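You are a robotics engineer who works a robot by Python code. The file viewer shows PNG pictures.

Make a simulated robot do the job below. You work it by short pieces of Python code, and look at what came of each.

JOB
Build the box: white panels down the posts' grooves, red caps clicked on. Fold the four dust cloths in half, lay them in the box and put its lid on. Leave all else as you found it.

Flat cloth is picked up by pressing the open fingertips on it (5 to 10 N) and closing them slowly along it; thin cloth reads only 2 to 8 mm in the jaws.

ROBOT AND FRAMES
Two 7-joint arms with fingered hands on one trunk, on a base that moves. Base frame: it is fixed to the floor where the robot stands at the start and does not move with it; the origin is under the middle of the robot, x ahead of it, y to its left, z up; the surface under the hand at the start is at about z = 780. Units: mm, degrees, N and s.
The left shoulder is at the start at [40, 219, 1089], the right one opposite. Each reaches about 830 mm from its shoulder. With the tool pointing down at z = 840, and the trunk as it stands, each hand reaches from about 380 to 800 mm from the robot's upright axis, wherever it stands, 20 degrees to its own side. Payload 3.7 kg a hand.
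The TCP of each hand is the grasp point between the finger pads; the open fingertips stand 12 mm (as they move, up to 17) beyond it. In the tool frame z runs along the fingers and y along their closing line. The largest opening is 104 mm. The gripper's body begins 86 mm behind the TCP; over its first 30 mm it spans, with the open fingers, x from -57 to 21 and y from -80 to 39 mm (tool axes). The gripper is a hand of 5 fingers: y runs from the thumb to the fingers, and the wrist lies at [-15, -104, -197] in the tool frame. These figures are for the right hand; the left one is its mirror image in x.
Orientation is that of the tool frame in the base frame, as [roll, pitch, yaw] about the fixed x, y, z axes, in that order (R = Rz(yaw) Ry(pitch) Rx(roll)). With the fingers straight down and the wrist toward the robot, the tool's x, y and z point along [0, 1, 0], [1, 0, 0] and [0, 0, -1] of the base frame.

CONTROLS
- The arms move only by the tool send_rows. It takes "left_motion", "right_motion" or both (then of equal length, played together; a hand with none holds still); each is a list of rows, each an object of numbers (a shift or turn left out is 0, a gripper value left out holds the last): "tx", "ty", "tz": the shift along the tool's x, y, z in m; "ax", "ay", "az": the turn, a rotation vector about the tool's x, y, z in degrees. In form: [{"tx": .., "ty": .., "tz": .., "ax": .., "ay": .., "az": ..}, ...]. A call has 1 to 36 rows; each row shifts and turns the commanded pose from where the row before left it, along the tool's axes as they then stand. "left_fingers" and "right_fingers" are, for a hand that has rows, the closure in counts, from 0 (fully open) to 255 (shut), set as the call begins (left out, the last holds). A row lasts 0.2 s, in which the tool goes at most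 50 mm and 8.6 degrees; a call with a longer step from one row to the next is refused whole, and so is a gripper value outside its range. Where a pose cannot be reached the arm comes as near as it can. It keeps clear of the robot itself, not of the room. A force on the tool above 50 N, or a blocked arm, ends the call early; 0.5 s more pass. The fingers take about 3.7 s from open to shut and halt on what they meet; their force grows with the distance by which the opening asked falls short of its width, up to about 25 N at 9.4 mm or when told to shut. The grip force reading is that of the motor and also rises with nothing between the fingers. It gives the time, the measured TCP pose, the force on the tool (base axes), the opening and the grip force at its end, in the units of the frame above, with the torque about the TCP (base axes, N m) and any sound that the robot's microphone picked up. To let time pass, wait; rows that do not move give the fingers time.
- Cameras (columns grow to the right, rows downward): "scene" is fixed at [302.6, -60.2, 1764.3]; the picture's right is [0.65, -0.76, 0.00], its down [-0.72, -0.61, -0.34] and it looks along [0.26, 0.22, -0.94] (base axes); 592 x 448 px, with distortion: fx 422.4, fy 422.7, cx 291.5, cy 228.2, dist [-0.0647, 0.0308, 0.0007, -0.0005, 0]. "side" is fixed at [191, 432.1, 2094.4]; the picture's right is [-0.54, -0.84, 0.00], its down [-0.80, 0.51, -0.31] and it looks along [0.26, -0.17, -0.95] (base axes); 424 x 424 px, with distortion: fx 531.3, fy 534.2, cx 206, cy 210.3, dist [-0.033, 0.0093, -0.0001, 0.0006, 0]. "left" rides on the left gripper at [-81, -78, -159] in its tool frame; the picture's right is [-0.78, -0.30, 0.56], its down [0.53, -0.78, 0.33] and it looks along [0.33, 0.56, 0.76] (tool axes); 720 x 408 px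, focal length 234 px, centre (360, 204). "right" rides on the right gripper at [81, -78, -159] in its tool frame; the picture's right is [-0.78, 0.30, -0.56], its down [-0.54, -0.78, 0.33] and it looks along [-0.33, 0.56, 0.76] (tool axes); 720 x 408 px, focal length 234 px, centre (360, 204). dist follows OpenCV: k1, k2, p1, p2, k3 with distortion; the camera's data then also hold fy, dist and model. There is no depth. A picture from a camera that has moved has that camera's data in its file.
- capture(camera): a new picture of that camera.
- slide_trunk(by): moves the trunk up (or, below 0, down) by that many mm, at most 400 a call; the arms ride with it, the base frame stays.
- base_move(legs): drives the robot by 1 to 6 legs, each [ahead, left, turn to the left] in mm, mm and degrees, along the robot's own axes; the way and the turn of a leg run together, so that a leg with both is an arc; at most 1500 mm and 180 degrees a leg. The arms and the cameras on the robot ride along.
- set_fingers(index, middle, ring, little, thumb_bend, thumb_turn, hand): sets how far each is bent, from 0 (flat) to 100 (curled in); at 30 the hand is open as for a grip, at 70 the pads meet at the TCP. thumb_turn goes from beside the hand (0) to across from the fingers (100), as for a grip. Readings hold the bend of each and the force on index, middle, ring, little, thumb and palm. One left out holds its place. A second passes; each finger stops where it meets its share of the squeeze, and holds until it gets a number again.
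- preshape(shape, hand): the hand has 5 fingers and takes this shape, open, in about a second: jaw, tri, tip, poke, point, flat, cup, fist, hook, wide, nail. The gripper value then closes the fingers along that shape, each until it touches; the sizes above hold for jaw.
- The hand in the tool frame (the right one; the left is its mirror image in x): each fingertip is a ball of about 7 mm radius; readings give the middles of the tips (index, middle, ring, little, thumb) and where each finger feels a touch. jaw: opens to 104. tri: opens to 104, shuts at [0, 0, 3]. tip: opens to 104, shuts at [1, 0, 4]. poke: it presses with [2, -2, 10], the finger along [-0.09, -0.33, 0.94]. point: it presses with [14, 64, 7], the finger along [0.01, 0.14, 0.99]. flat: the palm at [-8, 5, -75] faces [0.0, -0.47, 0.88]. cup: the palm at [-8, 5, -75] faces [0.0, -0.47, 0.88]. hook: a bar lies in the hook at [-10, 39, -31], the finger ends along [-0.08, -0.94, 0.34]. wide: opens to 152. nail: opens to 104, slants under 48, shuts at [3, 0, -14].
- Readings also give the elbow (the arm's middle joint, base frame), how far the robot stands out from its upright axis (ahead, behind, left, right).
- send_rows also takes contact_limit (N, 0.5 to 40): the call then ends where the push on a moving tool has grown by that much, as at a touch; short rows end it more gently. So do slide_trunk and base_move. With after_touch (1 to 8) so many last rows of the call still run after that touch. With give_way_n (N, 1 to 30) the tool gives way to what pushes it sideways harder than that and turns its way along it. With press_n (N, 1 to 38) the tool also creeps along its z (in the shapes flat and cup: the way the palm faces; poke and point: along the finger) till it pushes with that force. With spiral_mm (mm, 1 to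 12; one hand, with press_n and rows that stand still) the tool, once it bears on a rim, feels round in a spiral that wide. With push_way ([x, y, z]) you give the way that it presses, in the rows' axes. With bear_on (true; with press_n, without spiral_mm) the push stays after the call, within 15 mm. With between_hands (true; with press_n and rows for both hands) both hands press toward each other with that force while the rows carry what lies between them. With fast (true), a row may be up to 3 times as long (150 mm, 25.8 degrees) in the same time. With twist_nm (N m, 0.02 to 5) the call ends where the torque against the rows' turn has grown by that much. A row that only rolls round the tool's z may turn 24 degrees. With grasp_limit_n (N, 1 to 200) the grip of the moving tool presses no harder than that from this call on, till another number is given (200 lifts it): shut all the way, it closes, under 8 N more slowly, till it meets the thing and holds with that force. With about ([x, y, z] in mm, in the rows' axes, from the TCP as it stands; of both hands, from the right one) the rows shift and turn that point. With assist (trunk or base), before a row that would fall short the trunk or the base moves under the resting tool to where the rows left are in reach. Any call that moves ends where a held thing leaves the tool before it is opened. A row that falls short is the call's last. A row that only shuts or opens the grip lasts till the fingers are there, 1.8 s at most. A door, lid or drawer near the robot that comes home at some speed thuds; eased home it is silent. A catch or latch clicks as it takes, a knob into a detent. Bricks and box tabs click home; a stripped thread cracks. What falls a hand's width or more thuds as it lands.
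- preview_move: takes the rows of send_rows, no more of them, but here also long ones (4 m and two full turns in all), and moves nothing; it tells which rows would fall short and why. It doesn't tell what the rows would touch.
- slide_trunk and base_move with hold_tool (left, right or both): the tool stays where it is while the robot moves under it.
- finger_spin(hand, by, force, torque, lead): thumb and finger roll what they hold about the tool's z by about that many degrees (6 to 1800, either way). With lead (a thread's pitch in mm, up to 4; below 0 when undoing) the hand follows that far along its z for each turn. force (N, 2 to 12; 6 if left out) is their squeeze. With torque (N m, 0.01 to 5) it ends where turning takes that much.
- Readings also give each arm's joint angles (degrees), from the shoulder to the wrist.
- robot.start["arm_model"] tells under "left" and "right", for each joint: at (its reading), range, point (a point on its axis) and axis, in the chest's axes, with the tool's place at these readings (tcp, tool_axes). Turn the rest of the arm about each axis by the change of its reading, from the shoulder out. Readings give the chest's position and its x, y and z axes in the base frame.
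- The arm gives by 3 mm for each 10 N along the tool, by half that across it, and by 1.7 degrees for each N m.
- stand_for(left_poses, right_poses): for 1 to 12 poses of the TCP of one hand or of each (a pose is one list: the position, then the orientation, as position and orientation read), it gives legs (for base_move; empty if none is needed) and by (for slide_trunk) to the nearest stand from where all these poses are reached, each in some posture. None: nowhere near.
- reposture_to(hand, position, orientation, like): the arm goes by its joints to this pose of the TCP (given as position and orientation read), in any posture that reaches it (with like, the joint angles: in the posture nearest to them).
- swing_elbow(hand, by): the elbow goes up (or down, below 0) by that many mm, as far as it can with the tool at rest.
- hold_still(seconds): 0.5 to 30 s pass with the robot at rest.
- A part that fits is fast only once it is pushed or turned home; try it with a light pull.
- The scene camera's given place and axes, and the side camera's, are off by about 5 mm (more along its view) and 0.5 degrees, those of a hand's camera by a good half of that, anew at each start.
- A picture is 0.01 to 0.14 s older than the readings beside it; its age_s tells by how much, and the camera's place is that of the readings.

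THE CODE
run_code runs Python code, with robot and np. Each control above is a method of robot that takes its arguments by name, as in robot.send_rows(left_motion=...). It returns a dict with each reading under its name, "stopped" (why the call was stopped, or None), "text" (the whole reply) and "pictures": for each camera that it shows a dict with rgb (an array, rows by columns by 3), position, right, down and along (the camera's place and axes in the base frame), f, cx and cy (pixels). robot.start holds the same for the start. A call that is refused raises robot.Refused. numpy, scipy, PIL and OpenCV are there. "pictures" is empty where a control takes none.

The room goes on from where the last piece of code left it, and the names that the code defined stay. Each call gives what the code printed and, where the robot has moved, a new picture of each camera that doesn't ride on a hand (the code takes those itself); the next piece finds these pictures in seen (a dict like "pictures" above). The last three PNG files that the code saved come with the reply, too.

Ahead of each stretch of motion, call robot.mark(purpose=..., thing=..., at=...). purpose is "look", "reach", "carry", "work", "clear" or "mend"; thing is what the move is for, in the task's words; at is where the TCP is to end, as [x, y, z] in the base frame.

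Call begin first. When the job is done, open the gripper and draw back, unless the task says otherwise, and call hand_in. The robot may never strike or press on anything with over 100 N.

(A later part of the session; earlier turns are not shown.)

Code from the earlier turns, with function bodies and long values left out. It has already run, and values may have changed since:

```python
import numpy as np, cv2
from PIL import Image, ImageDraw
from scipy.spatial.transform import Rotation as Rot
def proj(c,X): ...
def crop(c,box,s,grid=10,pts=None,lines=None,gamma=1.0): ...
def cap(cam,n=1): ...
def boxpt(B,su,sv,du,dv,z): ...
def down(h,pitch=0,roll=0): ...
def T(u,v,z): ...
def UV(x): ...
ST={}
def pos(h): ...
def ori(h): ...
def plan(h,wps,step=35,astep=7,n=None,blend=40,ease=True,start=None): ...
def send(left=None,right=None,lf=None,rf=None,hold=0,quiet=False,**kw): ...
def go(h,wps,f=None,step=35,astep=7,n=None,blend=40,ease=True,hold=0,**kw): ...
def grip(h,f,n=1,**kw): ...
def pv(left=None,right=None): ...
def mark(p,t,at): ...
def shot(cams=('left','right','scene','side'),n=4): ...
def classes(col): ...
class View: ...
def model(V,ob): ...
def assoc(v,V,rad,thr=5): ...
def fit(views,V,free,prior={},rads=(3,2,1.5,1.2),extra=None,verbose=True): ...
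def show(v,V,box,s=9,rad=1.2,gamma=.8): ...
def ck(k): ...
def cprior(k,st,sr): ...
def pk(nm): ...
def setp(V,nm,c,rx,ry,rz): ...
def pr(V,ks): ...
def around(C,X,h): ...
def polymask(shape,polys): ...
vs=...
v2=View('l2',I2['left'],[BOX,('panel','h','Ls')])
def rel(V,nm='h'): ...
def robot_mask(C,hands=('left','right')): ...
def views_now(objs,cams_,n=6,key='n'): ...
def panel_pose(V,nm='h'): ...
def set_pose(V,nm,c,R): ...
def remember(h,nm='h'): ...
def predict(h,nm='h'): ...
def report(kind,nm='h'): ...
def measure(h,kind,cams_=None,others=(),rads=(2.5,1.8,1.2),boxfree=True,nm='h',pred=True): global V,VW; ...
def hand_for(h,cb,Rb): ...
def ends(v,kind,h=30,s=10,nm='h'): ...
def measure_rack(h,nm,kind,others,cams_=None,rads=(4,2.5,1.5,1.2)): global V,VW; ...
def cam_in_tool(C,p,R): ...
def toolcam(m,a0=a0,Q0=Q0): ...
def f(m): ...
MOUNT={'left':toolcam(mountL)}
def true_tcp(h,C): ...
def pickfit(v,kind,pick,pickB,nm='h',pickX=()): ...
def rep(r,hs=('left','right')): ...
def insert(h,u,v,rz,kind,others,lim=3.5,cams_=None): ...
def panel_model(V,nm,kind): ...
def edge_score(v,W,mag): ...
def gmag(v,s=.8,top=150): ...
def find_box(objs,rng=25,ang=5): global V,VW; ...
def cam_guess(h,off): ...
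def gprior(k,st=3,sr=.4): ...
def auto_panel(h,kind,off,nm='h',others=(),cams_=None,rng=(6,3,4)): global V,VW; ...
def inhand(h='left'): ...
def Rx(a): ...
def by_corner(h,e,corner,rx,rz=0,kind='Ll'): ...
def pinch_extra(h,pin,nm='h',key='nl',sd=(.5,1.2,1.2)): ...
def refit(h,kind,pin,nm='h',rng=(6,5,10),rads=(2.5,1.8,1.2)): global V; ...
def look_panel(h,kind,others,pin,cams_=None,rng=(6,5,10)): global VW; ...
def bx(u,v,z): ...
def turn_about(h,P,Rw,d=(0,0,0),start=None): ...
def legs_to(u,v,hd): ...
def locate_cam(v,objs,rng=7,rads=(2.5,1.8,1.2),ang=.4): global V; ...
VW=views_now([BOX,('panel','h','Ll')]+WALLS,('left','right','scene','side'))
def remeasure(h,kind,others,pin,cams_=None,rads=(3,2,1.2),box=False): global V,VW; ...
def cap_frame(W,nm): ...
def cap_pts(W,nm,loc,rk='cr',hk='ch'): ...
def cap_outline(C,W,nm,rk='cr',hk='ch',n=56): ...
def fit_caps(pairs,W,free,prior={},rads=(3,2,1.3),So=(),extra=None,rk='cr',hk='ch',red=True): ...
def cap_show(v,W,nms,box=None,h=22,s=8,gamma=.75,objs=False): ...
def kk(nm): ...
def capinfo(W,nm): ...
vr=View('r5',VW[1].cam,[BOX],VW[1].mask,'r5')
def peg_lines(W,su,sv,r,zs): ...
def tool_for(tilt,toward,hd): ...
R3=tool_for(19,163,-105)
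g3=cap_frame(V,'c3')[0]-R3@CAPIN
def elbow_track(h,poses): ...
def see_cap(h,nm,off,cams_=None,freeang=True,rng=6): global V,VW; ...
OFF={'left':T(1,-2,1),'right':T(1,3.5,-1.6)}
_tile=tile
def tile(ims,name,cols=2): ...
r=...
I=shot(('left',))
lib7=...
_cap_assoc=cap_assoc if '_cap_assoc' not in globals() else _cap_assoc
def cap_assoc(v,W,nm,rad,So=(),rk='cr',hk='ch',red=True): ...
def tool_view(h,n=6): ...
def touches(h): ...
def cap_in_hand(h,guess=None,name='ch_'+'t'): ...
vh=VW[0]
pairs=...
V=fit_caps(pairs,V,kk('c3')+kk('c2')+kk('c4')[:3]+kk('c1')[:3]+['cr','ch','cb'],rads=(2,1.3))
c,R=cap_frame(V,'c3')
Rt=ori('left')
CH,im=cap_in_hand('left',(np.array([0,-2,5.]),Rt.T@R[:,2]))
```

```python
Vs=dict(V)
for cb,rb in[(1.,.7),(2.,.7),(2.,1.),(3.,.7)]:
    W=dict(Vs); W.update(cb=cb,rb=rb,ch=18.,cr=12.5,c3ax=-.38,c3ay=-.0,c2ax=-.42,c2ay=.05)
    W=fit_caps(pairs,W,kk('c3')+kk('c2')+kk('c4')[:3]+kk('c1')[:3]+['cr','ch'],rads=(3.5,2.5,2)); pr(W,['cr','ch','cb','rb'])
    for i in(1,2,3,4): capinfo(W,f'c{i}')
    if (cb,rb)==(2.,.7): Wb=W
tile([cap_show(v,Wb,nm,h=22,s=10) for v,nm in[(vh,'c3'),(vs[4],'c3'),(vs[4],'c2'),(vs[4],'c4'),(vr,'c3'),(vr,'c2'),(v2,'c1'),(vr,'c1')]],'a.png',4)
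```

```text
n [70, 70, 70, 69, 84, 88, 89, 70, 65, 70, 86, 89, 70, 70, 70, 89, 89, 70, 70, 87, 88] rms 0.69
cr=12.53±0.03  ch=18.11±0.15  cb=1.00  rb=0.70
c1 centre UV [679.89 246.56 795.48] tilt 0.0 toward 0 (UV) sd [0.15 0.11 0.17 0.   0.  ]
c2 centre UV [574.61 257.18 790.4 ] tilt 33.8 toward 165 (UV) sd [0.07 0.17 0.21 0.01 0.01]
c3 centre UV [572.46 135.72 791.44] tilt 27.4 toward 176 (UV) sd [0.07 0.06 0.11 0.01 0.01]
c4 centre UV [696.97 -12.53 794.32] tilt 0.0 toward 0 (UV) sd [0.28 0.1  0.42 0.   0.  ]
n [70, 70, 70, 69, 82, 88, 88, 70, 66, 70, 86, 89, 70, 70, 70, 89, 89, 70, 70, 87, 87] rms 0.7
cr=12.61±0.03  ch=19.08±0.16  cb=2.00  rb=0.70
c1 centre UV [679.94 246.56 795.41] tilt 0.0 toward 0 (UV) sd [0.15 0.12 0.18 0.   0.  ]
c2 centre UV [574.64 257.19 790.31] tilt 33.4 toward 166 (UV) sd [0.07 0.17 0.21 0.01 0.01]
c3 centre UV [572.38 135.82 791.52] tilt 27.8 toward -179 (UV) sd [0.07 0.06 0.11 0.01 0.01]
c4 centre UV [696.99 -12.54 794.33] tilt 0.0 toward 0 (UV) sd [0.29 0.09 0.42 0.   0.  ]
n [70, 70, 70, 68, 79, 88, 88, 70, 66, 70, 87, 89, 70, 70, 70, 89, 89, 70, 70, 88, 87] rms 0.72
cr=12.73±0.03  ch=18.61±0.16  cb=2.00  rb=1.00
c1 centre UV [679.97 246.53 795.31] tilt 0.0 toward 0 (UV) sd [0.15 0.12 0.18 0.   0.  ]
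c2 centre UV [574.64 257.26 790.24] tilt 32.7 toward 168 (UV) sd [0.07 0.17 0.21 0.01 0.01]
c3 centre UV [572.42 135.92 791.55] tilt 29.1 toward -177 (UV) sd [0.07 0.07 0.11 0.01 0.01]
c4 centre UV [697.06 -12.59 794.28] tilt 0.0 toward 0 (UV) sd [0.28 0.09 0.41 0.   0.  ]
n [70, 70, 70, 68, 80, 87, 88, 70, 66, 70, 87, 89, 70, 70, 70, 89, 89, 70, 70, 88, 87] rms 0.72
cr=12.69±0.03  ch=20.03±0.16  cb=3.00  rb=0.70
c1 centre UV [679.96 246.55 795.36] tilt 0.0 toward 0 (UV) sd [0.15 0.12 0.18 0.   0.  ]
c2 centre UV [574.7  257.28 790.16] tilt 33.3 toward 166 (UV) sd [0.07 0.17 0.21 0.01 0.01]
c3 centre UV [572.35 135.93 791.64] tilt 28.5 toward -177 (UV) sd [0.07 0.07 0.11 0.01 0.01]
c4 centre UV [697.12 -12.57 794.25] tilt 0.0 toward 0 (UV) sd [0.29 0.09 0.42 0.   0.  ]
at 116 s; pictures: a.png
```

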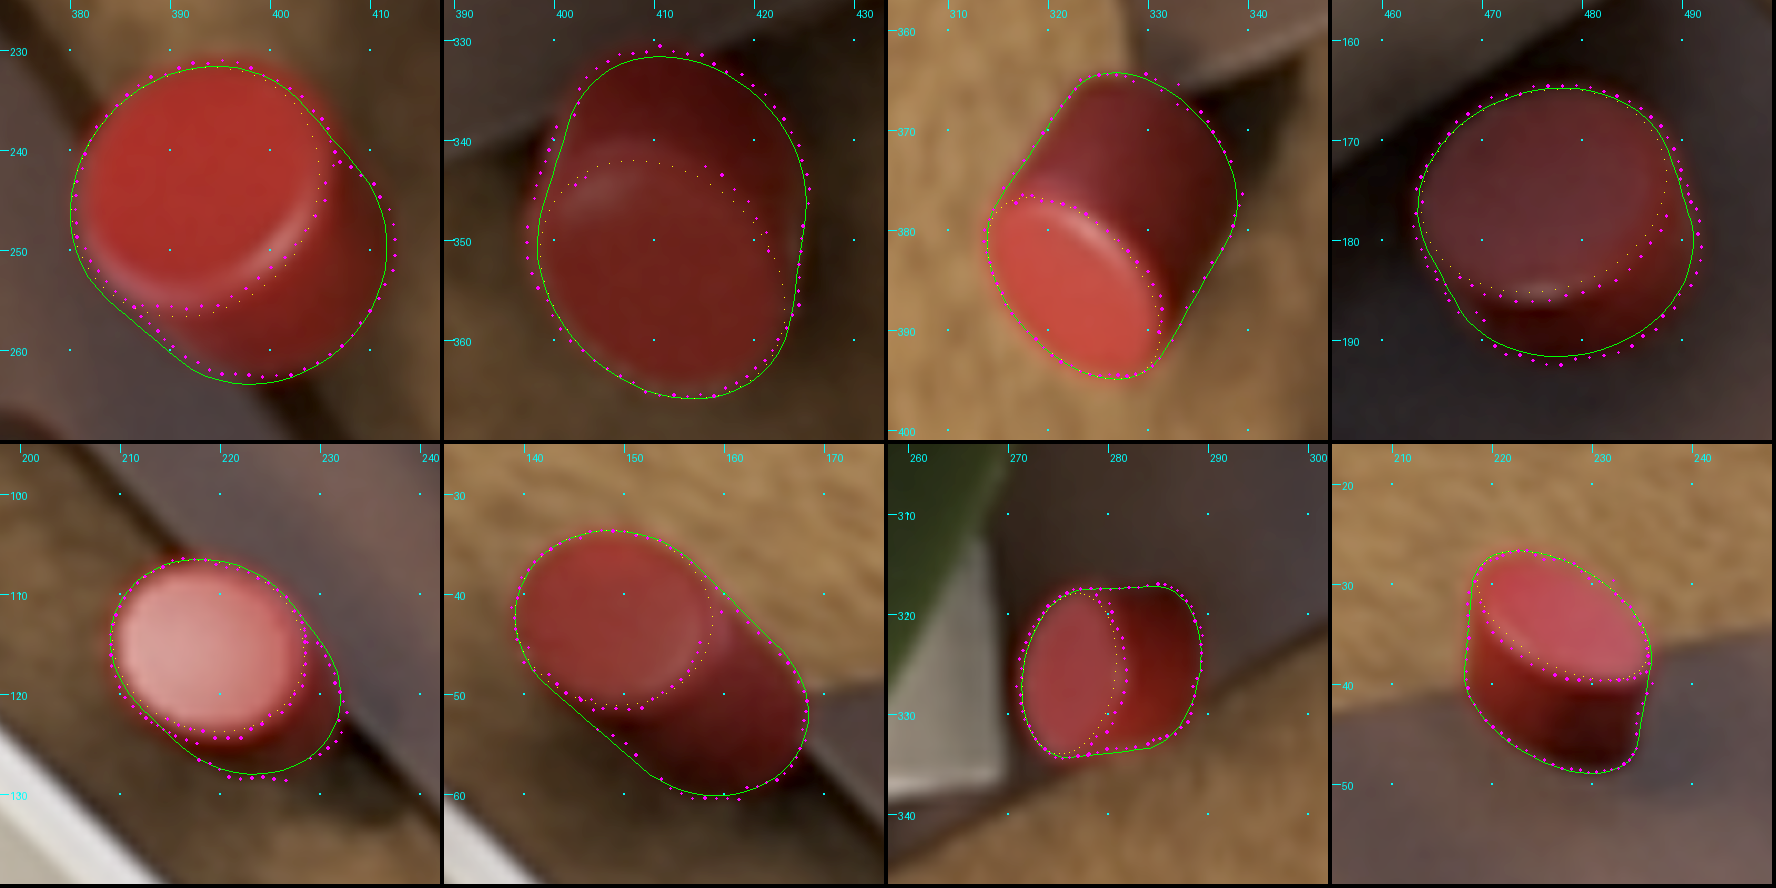

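```python
import os,glob,inspect
os.chdir('/workdir/runs/start0')
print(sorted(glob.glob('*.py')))
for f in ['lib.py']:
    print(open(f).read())
```

```text
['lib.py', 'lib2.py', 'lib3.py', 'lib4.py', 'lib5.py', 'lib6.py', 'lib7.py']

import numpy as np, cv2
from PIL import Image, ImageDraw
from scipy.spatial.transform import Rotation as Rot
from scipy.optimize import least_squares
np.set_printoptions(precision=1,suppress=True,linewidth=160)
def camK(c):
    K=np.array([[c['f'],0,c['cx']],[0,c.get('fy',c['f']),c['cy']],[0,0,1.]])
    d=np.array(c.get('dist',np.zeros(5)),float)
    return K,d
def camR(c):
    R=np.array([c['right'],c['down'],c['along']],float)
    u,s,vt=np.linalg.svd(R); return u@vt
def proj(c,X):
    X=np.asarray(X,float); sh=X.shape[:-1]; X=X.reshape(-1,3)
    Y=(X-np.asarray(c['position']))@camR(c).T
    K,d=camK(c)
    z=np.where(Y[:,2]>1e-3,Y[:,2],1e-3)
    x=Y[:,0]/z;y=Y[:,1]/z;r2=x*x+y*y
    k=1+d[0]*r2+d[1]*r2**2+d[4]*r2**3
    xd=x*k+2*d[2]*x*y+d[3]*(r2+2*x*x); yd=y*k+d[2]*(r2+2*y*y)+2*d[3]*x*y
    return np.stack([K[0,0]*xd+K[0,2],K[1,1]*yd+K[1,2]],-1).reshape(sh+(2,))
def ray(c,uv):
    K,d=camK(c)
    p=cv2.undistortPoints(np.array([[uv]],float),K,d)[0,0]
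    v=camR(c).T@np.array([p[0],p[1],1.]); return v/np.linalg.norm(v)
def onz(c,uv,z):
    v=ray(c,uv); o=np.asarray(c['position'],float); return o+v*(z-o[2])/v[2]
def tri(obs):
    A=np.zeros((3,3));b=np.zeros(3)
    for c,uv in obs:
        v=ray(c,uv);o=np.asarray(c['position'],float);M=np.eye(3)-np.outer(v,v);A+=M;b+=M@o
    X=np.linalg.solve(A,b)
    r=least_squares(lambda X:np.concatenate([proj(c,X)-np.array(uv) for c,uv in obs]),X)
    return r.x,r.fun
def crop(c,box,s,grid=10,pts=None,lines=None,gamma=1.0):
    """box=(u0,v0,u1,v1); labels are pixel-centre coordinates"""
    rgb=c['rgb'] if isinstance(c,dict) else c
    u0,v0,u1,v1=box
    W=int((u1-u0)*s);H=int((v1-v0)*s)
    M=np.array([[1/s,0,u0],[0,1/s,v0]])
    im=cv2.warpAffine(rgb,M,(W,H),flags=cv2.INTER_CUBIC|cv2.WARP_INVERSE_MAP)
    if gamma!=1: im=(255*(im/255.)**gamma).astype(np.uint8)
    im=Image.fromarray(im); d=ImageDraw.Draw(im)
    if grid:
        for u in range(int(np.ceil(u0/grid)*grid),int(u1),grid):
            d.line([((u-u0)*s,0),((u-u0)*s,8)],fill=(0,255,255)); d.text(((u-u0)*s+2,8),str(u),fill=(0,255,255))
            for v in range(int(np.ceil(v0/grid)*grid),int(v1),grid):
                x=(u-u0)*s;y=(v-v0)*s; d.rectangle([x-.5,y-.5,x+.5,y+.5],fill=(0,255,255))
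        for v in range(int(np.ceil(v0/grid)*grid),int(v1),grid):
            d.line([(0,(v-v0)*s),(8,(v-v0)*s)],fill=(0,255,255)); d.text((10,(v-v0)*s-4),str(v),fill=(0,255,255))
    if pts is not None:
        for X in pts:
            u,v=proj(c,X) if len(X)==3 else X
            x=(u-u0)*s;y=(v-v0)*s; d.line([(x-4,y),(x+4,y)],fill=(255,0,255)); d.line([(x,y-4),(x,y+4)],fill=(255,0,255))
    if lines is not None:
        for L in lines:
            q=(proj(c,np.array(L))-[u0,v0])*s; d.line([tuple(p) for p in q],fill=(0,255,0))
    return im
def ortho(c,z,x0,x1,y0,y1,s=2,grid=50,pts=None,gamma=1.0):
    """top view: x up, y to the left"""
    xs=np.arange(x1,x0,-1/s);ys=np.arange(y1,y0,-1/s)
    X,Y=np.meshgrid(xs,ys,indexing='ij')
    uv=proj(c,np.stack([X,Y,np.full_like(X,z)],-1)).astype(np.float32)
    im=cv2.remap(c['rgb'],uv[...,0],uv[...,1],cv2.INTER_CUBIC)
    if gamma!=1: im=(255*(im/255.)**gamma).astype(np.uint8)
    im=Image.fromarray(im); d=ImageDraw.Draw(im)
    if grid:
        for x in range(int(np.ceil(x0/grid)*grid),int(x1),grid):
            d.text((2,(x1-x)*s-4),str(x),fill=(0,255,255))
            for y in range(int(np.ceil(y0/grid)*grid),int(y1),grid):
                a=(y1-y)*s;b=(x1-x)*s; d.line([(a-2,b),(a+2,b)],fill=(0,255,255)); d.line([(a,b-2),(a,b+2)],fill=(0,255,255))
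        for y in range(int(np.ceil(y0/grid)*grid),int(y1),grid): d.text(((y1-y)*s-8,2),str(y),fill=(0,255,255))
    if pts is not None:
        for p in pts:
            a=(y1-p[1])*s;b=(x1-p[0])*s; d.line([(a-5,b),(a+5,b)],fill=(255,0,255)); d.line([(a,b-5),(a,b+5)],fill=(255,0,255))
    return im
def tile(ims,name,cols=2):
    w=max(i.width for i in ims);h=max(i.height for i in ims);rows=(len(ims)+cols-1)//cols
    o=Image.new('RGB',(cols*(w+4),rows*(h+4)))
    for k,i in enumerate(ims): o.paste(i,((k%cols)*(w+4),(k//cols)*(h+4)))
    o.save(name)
at 116 s; pictures: none, as the robot has not moved
```

```python
V.update(cr=12.6,ch=18.5,cb=1.5,rb=.7)
print(OFF,CH); print(ST.keys())
I=shot()
tile([crop(I['scene'],(0,0,592,448),1.6,grid=0),crop(I['side'],(0,0,424,424),1.7,grid=0),crop(I['left'],(0,0,720,408),1.3,grid=0),crop(I['right'],(0,0,720,408),1.3,grid=0)],'a.png')
```

```text
{'left': array([ 2.26, -4.3 , -1.03]), 'right': array([ 0.44,  3.61, -1.6 ])} (array([ 0.23, -2.69,  7.54]), array([-0.17,  0.17, -0.97]))
dict_keys(['stopped', 'time', 'left_position', 'left_orientation', 'left_force', 'left_moment', 'left_width', 'left_finger_force', 'left_shape', 'left_bend', 'left_finger forces', 'left_fingertips', 'left_joint angles', 'left_elbow', 'right_position', 'right_orientation', 'right_force', 'right_moment', 'right_width', 'right_finger_force', 'right_shape', 'right_bend', 'right_finger forces', 'right_fingertips', 'right_joint angles', 'right_elbow', 'trunk travel left (down, up)', 'robot x, y, heading', 'stands out', 'chest position', 'chest axes', 'arm_model', "left joints allow a turn about the tool's z of", 'left_touch', 'stopped in row 6 (left hand)', 'left_mean force', 'right_mean force', 'stopped in row 13 (left hand)', "right joints allow a turn about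 the tool's z of", 'stopped in row 8 (left hand)', 'stopped in row 4 (left hand)', 'the left forearm leant on something, up to 12 N', 'the left forearm leant on something, up to 9 N', 'stopped in row 18 (left hand)', 'stopped in row 5 (left hand)', 'stopped in row 16 (left hand)'])
at 116 s; pictures: a.png
```

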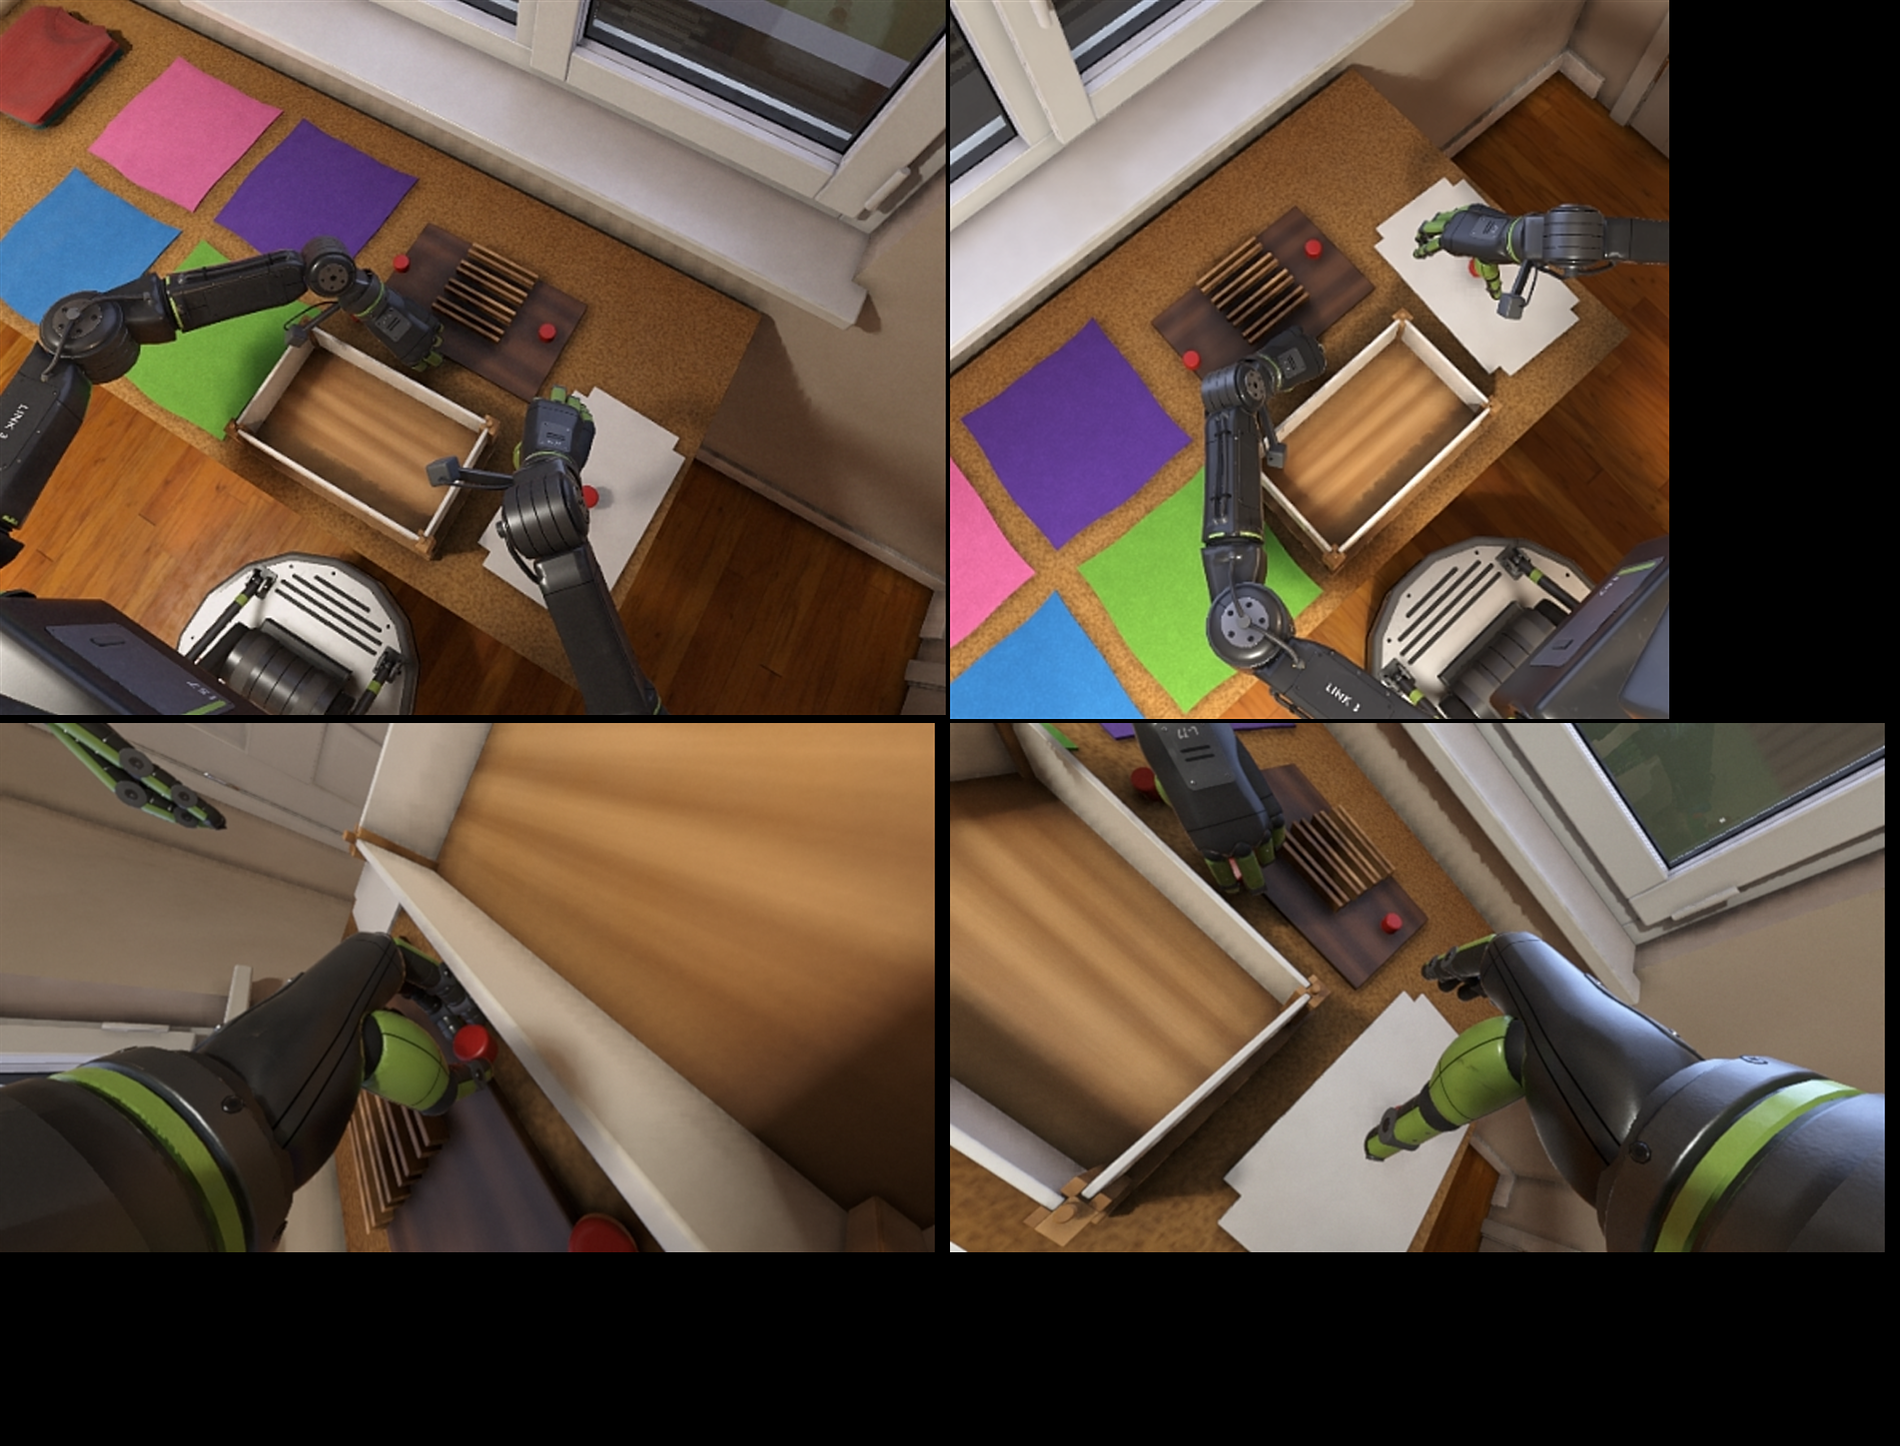

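```python
for k in ST:
    if k.startswith('left') : print(k,ST[k])
CH,im=cap_in_hand('left',CH)
im.save('a.png')
print({k:round(V[k],2) for k in V if not k.startswith('_') and not '_c' in k})
NR=boxpt(V,-1,-1,0,0,V['zt']); print(NR,UV(NR))
for hd in(-60,-75,-90):
    w=[(pos('left')+[0,0,125],None),(NR+[0,0,55],down(hd))]
    P=plan('left',w); e=elbow_track('left',P); print(hd,len(P)); print(e[::3]); print(e[-1])
```

```text
left_position [539.3, 229.1, 798.5]
left_orientation [179.5, -19.0, -6.1]
left_force [-0.7, 0.1, 0.2]
left_moment [0.03, 0.01, 0.03]
left_width 15.5
left_finger_force 17.6
left_shape tri
left_bend [64.0, 66.0, 98.0, 99.0, 62.0, 100.0]
left_finger forces [9.3, 6.8, 0.0, 0.0, 17.2, 0.0]
left_fingertips [[-8.9, 14.3, 5.3], [9.4, 12.1, 3.7], [24.1, -6.9, -59.7], [35.4, -7.6, -66.3], [-1.0, -19.5, 3.4]]
left_joint angles [79.8, 17.2, -90.2, 56.7, 117.5, -54.3, -86.2]
left_elbow [237.8, 466.9, 1034.0]
left joints allow a turn about the tool's z of [40.0, -30.0]
left_touch [[-6.9, 10.2, 4.6], [7.1, 8.8, 4.5], None, None, [0.7, -14.2, 3.1]]
left_mean force [-0.26, -0.16, 0.11]
n [55] rms 0.54
cap in tool [ 0.29 -2.67  7.56] axis [-0.2   0.16 -0.96] tilt 15.2 rt 5.1 sd [0.3  0.33 0.56 0.02 0.03] tips along axis [6.83 4.26 1.54]
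{'cx': 387.43, 'cy': 195.74, 'th': 10.43, 'a': 152.22, 'b': 89.6, 'w': 11.01, 'g': 3.48, 'd': 5.3, 'zt': 865.16, 'zb': 794.32, 'zp': 870.3, 'm': 15.87, 't': 5.91, 'H': 68.84, 'Ls': 166.83, 'Ll': 292.58, 'r1x': 626.17, 'r1y': 204.57, 'r1z': 821.34, 'r1rx': 0.0, 'r1ry': 0.0, 'r1rz': 9.42, 'r2x': 662.58, 'r2y': 210.77, 'r2z': 821.23, 'r2rx': 0.0, 'r2ry': 0.0, 'r2rz': 9.42, 'r3x': 699.17, 'r3y': 217.02, 'r3z': 821.32, 'r3rx': 0.0, 'r3ry': 0.0, 'r3rz': 9.42, 'r4x': 735.73, 'r4y': 223.22, 'r4z': 821.32, 'r4rx': 0.0, 'r4ry': 0.0, 'r4rz': 9.42, 'hx': 299.02, 'hy': 179.31, 'hz': 830.37, 'hrx': 0.3, 'hry': 0.52, 'hrz': 10.44, 'rz': 821.43, 'rrz': 9.46, 'zb0': 794.32, 'wlx': 366.95, 'wly': 326.16, 'wlz': 829.9, 'wlrx': 0.05, 'wlry': 0.17, 'wlrz': -80.9, 'p2x': 668.4, 'p2y': 213.95, 'p2z': 820.78, 'p2rx': 4.33, 'p2ry': 2.52, 'p2rz': 11.42, 'wrx': 413.66, 'wry': 25.68, 'wrz': 829.92, 'wrrx': 0.0, 'wrry': 0.0, 'wrrz': -81.05, 'p3x': 702.18, 'p3y': 217.97, 'p3z': 821.31, 'p3rx': 0.03, 'p3ry': 7.16, 'p3rz': 9.49, 'p4x': 736.07, 'p4y': 223.17, 'p4z': 821.37, 'p4rx': 0.03, 'p4ry': -0.03, 'p4rz': 9.51, 'wf_dz': 0.0, 'wl_dz': 0.0, 'wr_dz': 0.0, 'cr': 12.6, 'ch': 18.5, 'c1x': 632.93, 'c1y': 349.91, 'c1z': 795.61, 'c1ax': 0, 'c1ay': 0, 'c2x': 527.26, 'c2y': 343.56, 'c2z': 790.92, 'c2ax': -0.61, 'c2ay': 0.05, 'c3x': 544.21, 'c3y': 223.61, 'c3z': 791.23, 'c3ax': -0.51, 'c3ay': 0.01, 'c4x': 690.14, 'c4y': 96.63, 'c4z': 794.57, 'c4ax': 0, 'c4ay': 0, 'cb': 1.5, 'rb': 0.7}
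[326.87  29.82 865.16] [327.51 -21.68 865.16]
-60 14
[[ 308.92  422.77 1040.45    0.     80.72   17.38  -90.01   56.82  117.83  -55.31  -85.68]
 [ 310.54  431.08 1088.75    0.     89.64   18.93  -88.73   60.78  119.3   -61.03  -78.67]
 [ 304.42  444.05 1123.91    0.     96.76   21.39  -95.59   82.03  112.71  -49.92  -45.51]
 [ 303.07  419.26 1170.17    0.    105.91   16.67 -104.64   97.56  101.35  -39.4    -6.26]
 [ 296.61  364.91 1215.59    0.    114.48    6.71 -109.17  106.03   88.96  -35.45   33.12]]
[ 295.26  355.91 1220.03    0.    115.33    5.1  -109.1   106.79   87.3   -35.71   38.48]
-75 14
[[ 308.92  422.75 1040.41    0.     80.71   17.37  -90.01   56.81  117.83  -55.31  -85.69]
 [ 310.57  430.98 1088.39    0.     89.57   18.91  -88.73   60.71  119.3   -61.02  -78.76]
 [ 306.66  439.04 1118.68    0.     95.62   20.44  -93.85   79.55  115.1   -53.4   -51.86]
 [ 308.12  418.42 1149.58    0.    101.69   16.55  -99.91   93.28  108.94  -45.03  -23.54]
 [ 307.37  375.02 1183.98    0.    108.13    8.58 -104.21  101.14  102.85  -38.69    3.68]]
[ 306.59  367.21 1188.87    0.    109.05    7.16 -104.61  101.9   101.97  -37.93    7.6 ]
-90 14
[[ 308.92  422.75 1040.41    0.     80.71   17.37  -90.01   56.81  117.83  -55.31  -85.69]
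 [ 310.57  430.98 1088.39    0.     89.57   18.91  -88.73   60.71  119.3   -61.02  -78.76]
 [ 308.93  433.14 1114.1     0.     94.62   19.33  -92.28   76.73  117.24  -57.09  -58.25]
 [ 312.43  412.11 1133.32    0.     98.35   15.4   -95.95   88.43  114.78  -51.68  -38.5 ]
 [ 315.71  373.72 1152.05    0.    101.8     8.38  -98.34   94.89  113.14  -46.91  -21.18]]
[ 315.82  366.96 1154.65    0.    102.27    7.15  -98.59   95.5   112.97  -46.24  -18.81]
at 116 s; pictures: a.png
```

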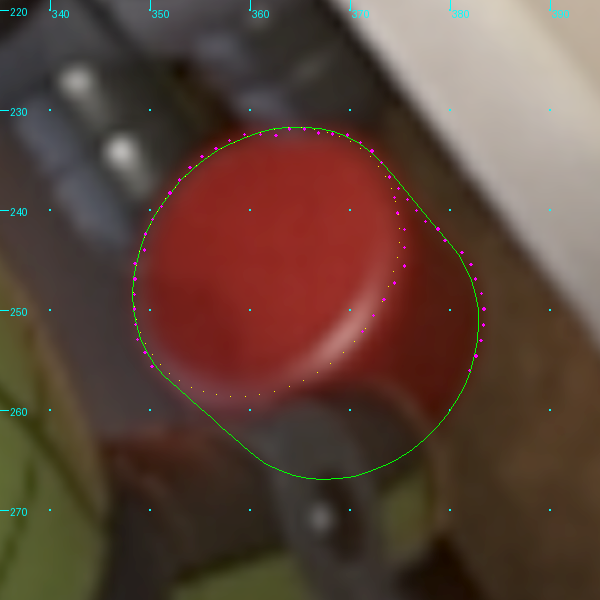

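```python
def cap_tool(ch,hd):
    """tool orientation that sets the held cap upright, heading hd (base)"""
    R=down(hd); a=R@ch[1]; a/=np.linalg.norm(a); ax=np.cross(a,[0,0,1.]); s=np.linalg.norm(ax)
    return (Rot.from_rotvec(ax/s*np.arcsin(s)).as_matrix() if s>1e-9 else np.eye(3))@R
def cap_over(h,ch,hd,su,sv,gap,d=(0,0,0)):
    """told TCP pose with the cap's underside gap mm over the post's top"""
    R=cap_tool(ch,hd); c=boxpt(V,su,sv,0,0,V['zt']+gap+V['ch']/2)+d
    return c-R@ch[0]-OFF[h],R
a=np.array([-.14,.1,-.98]);CH=(CH[0],a/np.linalg.norm(a))
OFF['left']=T(0.5,-2,0)
X,R=cap_over('left',CH,-75,-1,-1,30); print(X,R[:,2])
p0=pos('left');R0=ori('left')
P=plan('left',[(p0+[0,0,14],None)],step=7,ease=False)
P+=plan('left',[(p0+[0,0,135],None),(X,R)],step=36,start=P[-1],blend=35)
print(len(P)); pv(left=P)
mark('carry','red cap',X)
r=send(left=P)
print(ST['left_fingertips'],ST['left_elbow'])
CH2,im=cap_in_hand('left',CH)
I=shot(('left','right'))
tile([im,crop(I['left'],(200,100,560,380),2.5,grid=0),crop(I['right'],(0,100,360,408),2.5,grid=0)],'a.png')
```

```text
[327.32  30.09 912.17] [-0.11 -0.13 -0.98]
15
every row is in reach
t=119.1 left p=[327.9  29.1 912.4] uv=[328.42 -22.55] head=-74.15 z=[-0.112, -0.136, -0.984] F=[-0.1, 0.1, -0.1] M=[-0.01, -0.02, 0.02] w=13.9 gf=17.1 ff=[12.9, 10.8, 0.0, 0.0, 17.3, 0.0] q=[104.1, 10.8, -104.6, 100.4, 111.1, -33.1, -1.3]
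  > left_touch: [[-7.1, 9.8, 3.7], [5.8, 10.2, 3.8], -, -, [-0.6, -14.2, 3.0]]
  > left joints allow a turn about the tool's z of: [110.0, -10.0]
  elbow left [ 311.7   389.03 1161.  ]
[[-9.6, 13.1, 5.3], [7.8, 13.5, 4.2], [24.6, -3.7, -65.9], [37.0, -4.7, -70.9], [-1.0, -19.5, 3.4]] [247.0, 433.0, 1161.0]
n [52] rms 0.55
cap in tool [ 0.15 -2.05  9.18] axis [-0.17 -0.02 -0.98] tilt 9.8 rt 5.1 sd [0.28 0.32 0.6  0.02 0.03] tips along axis [5.17 3.31 6.23]
at 119 s; pictures: scene, side, a.png
```

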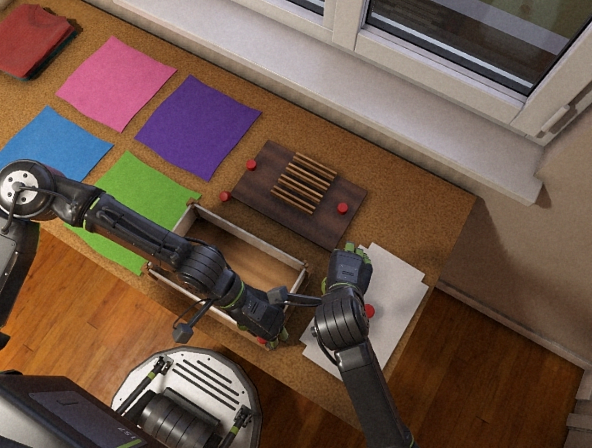

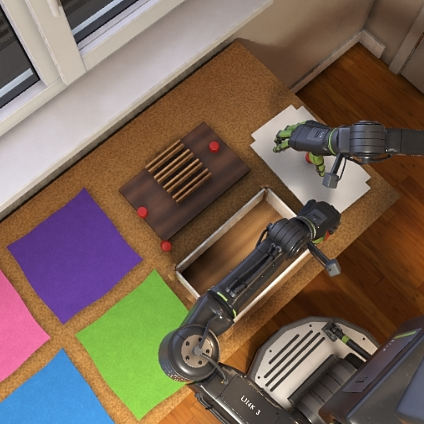

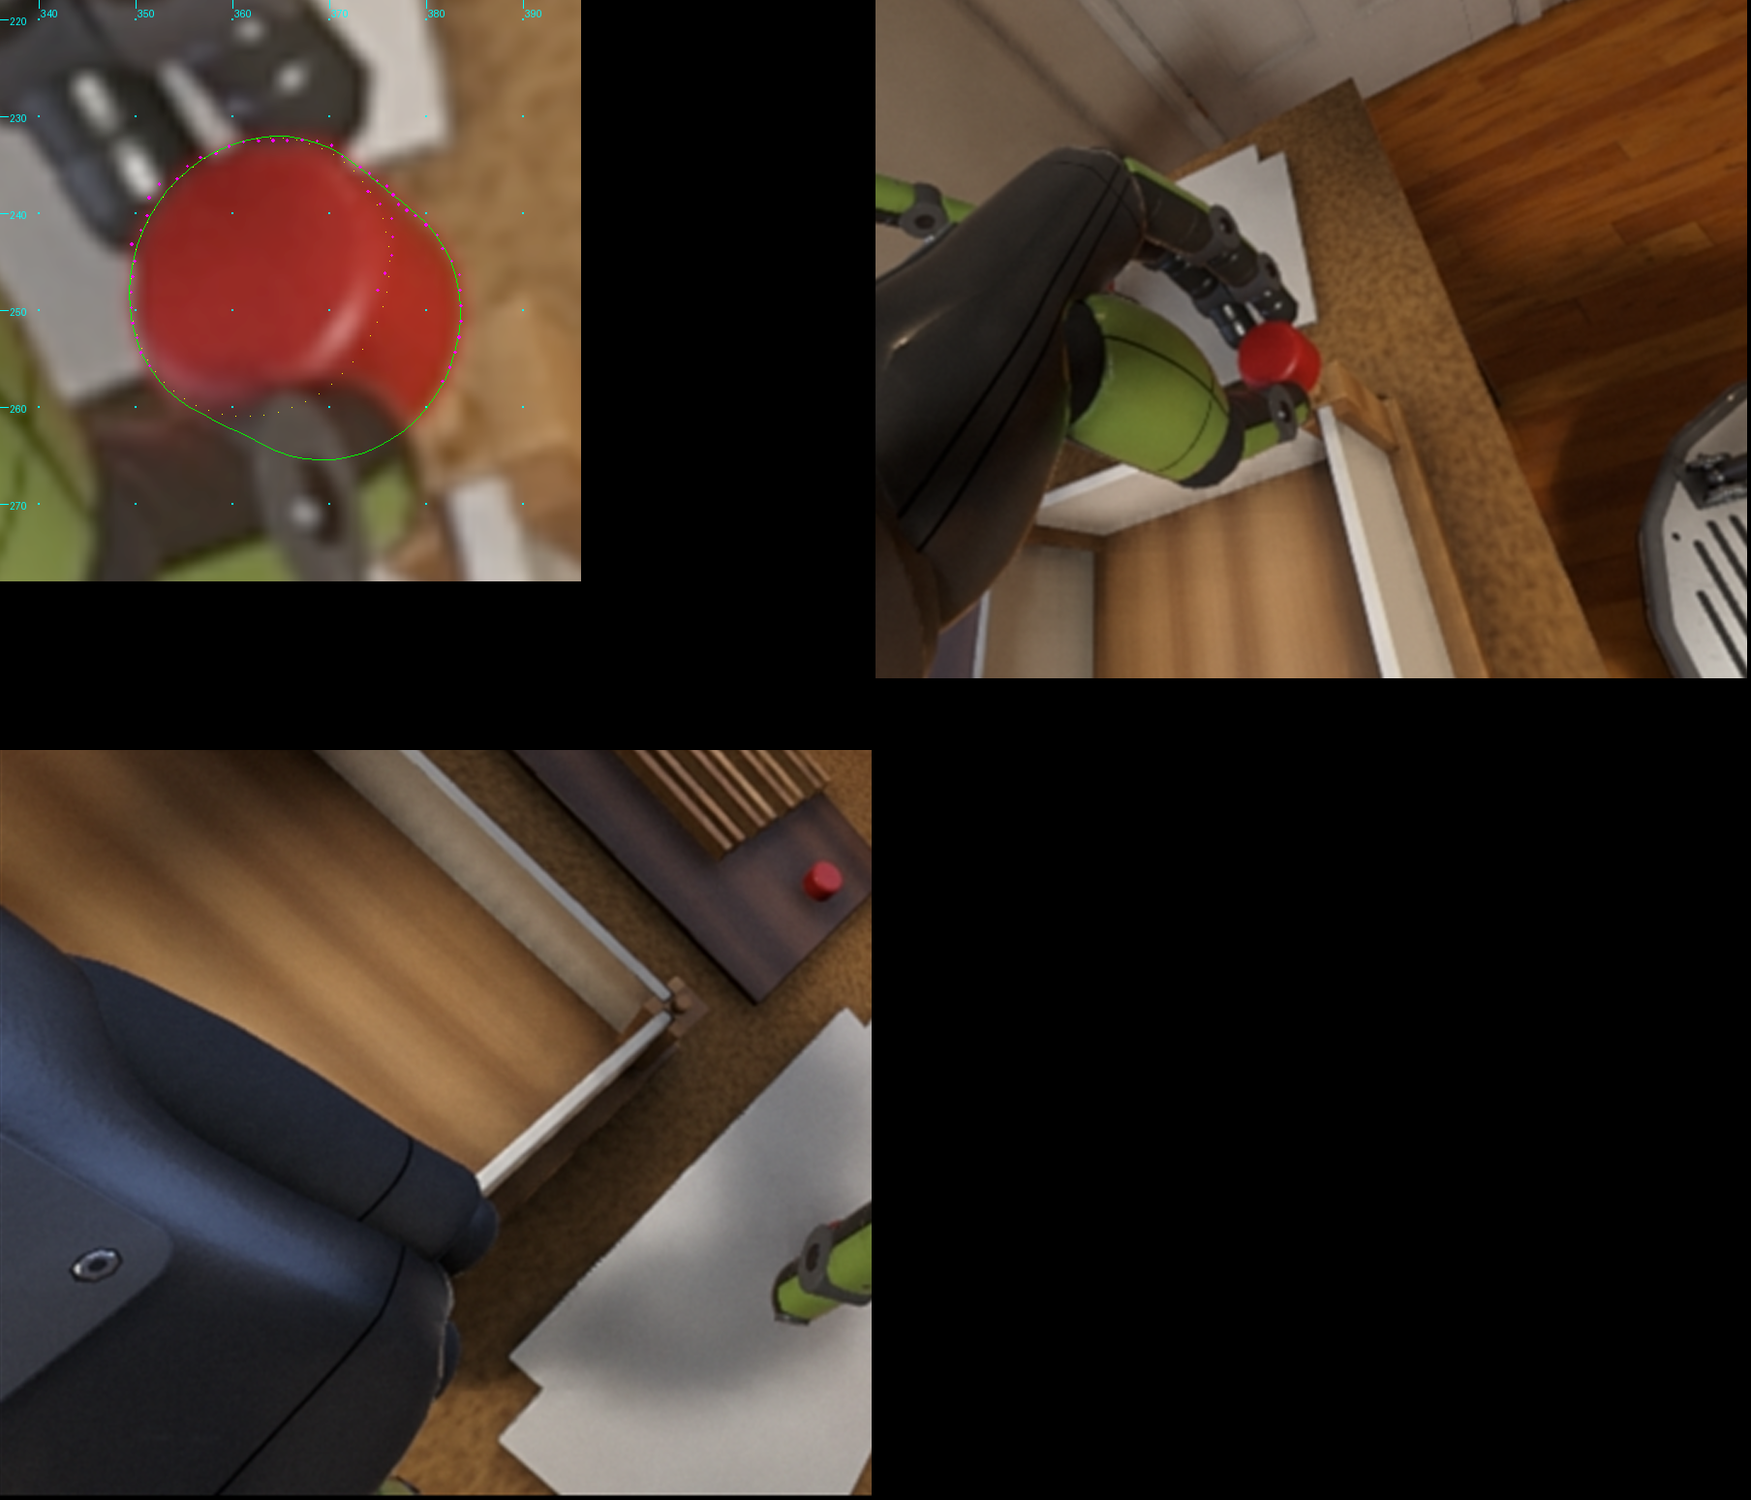

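```python
pt,Rt=see_cap('left','c3',OFF['left'],('left','scene','side'))
c=cap('left',16); im=c['rgb'].astype(float)
box=(340,222,400,282)
def chan(a,lo,hi): return np.repeat((np.clip((a-lo)/(hi-lo),0,1)*255).astype(np.uint8)[...,None],3,2)
ims=[crop(c['rgb'],box,12),crop(chan(im[...,0],130,185),box,12),crop(chan(im[...,2]/(im[...,0]+1),.12,.4),box,12),show(VW[0],V,box,12)]
tile(ims,'a.png')
show(VW[0],V,(250,170,500,408),5).save('b.png')
```

```text
n [229] rms 0.56
left true-told UV [ 0.19 -1.08 -0.34] [0.41 0.3  0.04]
cap in tool (world model) [ 274.45 -139.58   68.33]
at 119 s; pictures: a.png, b.png
```

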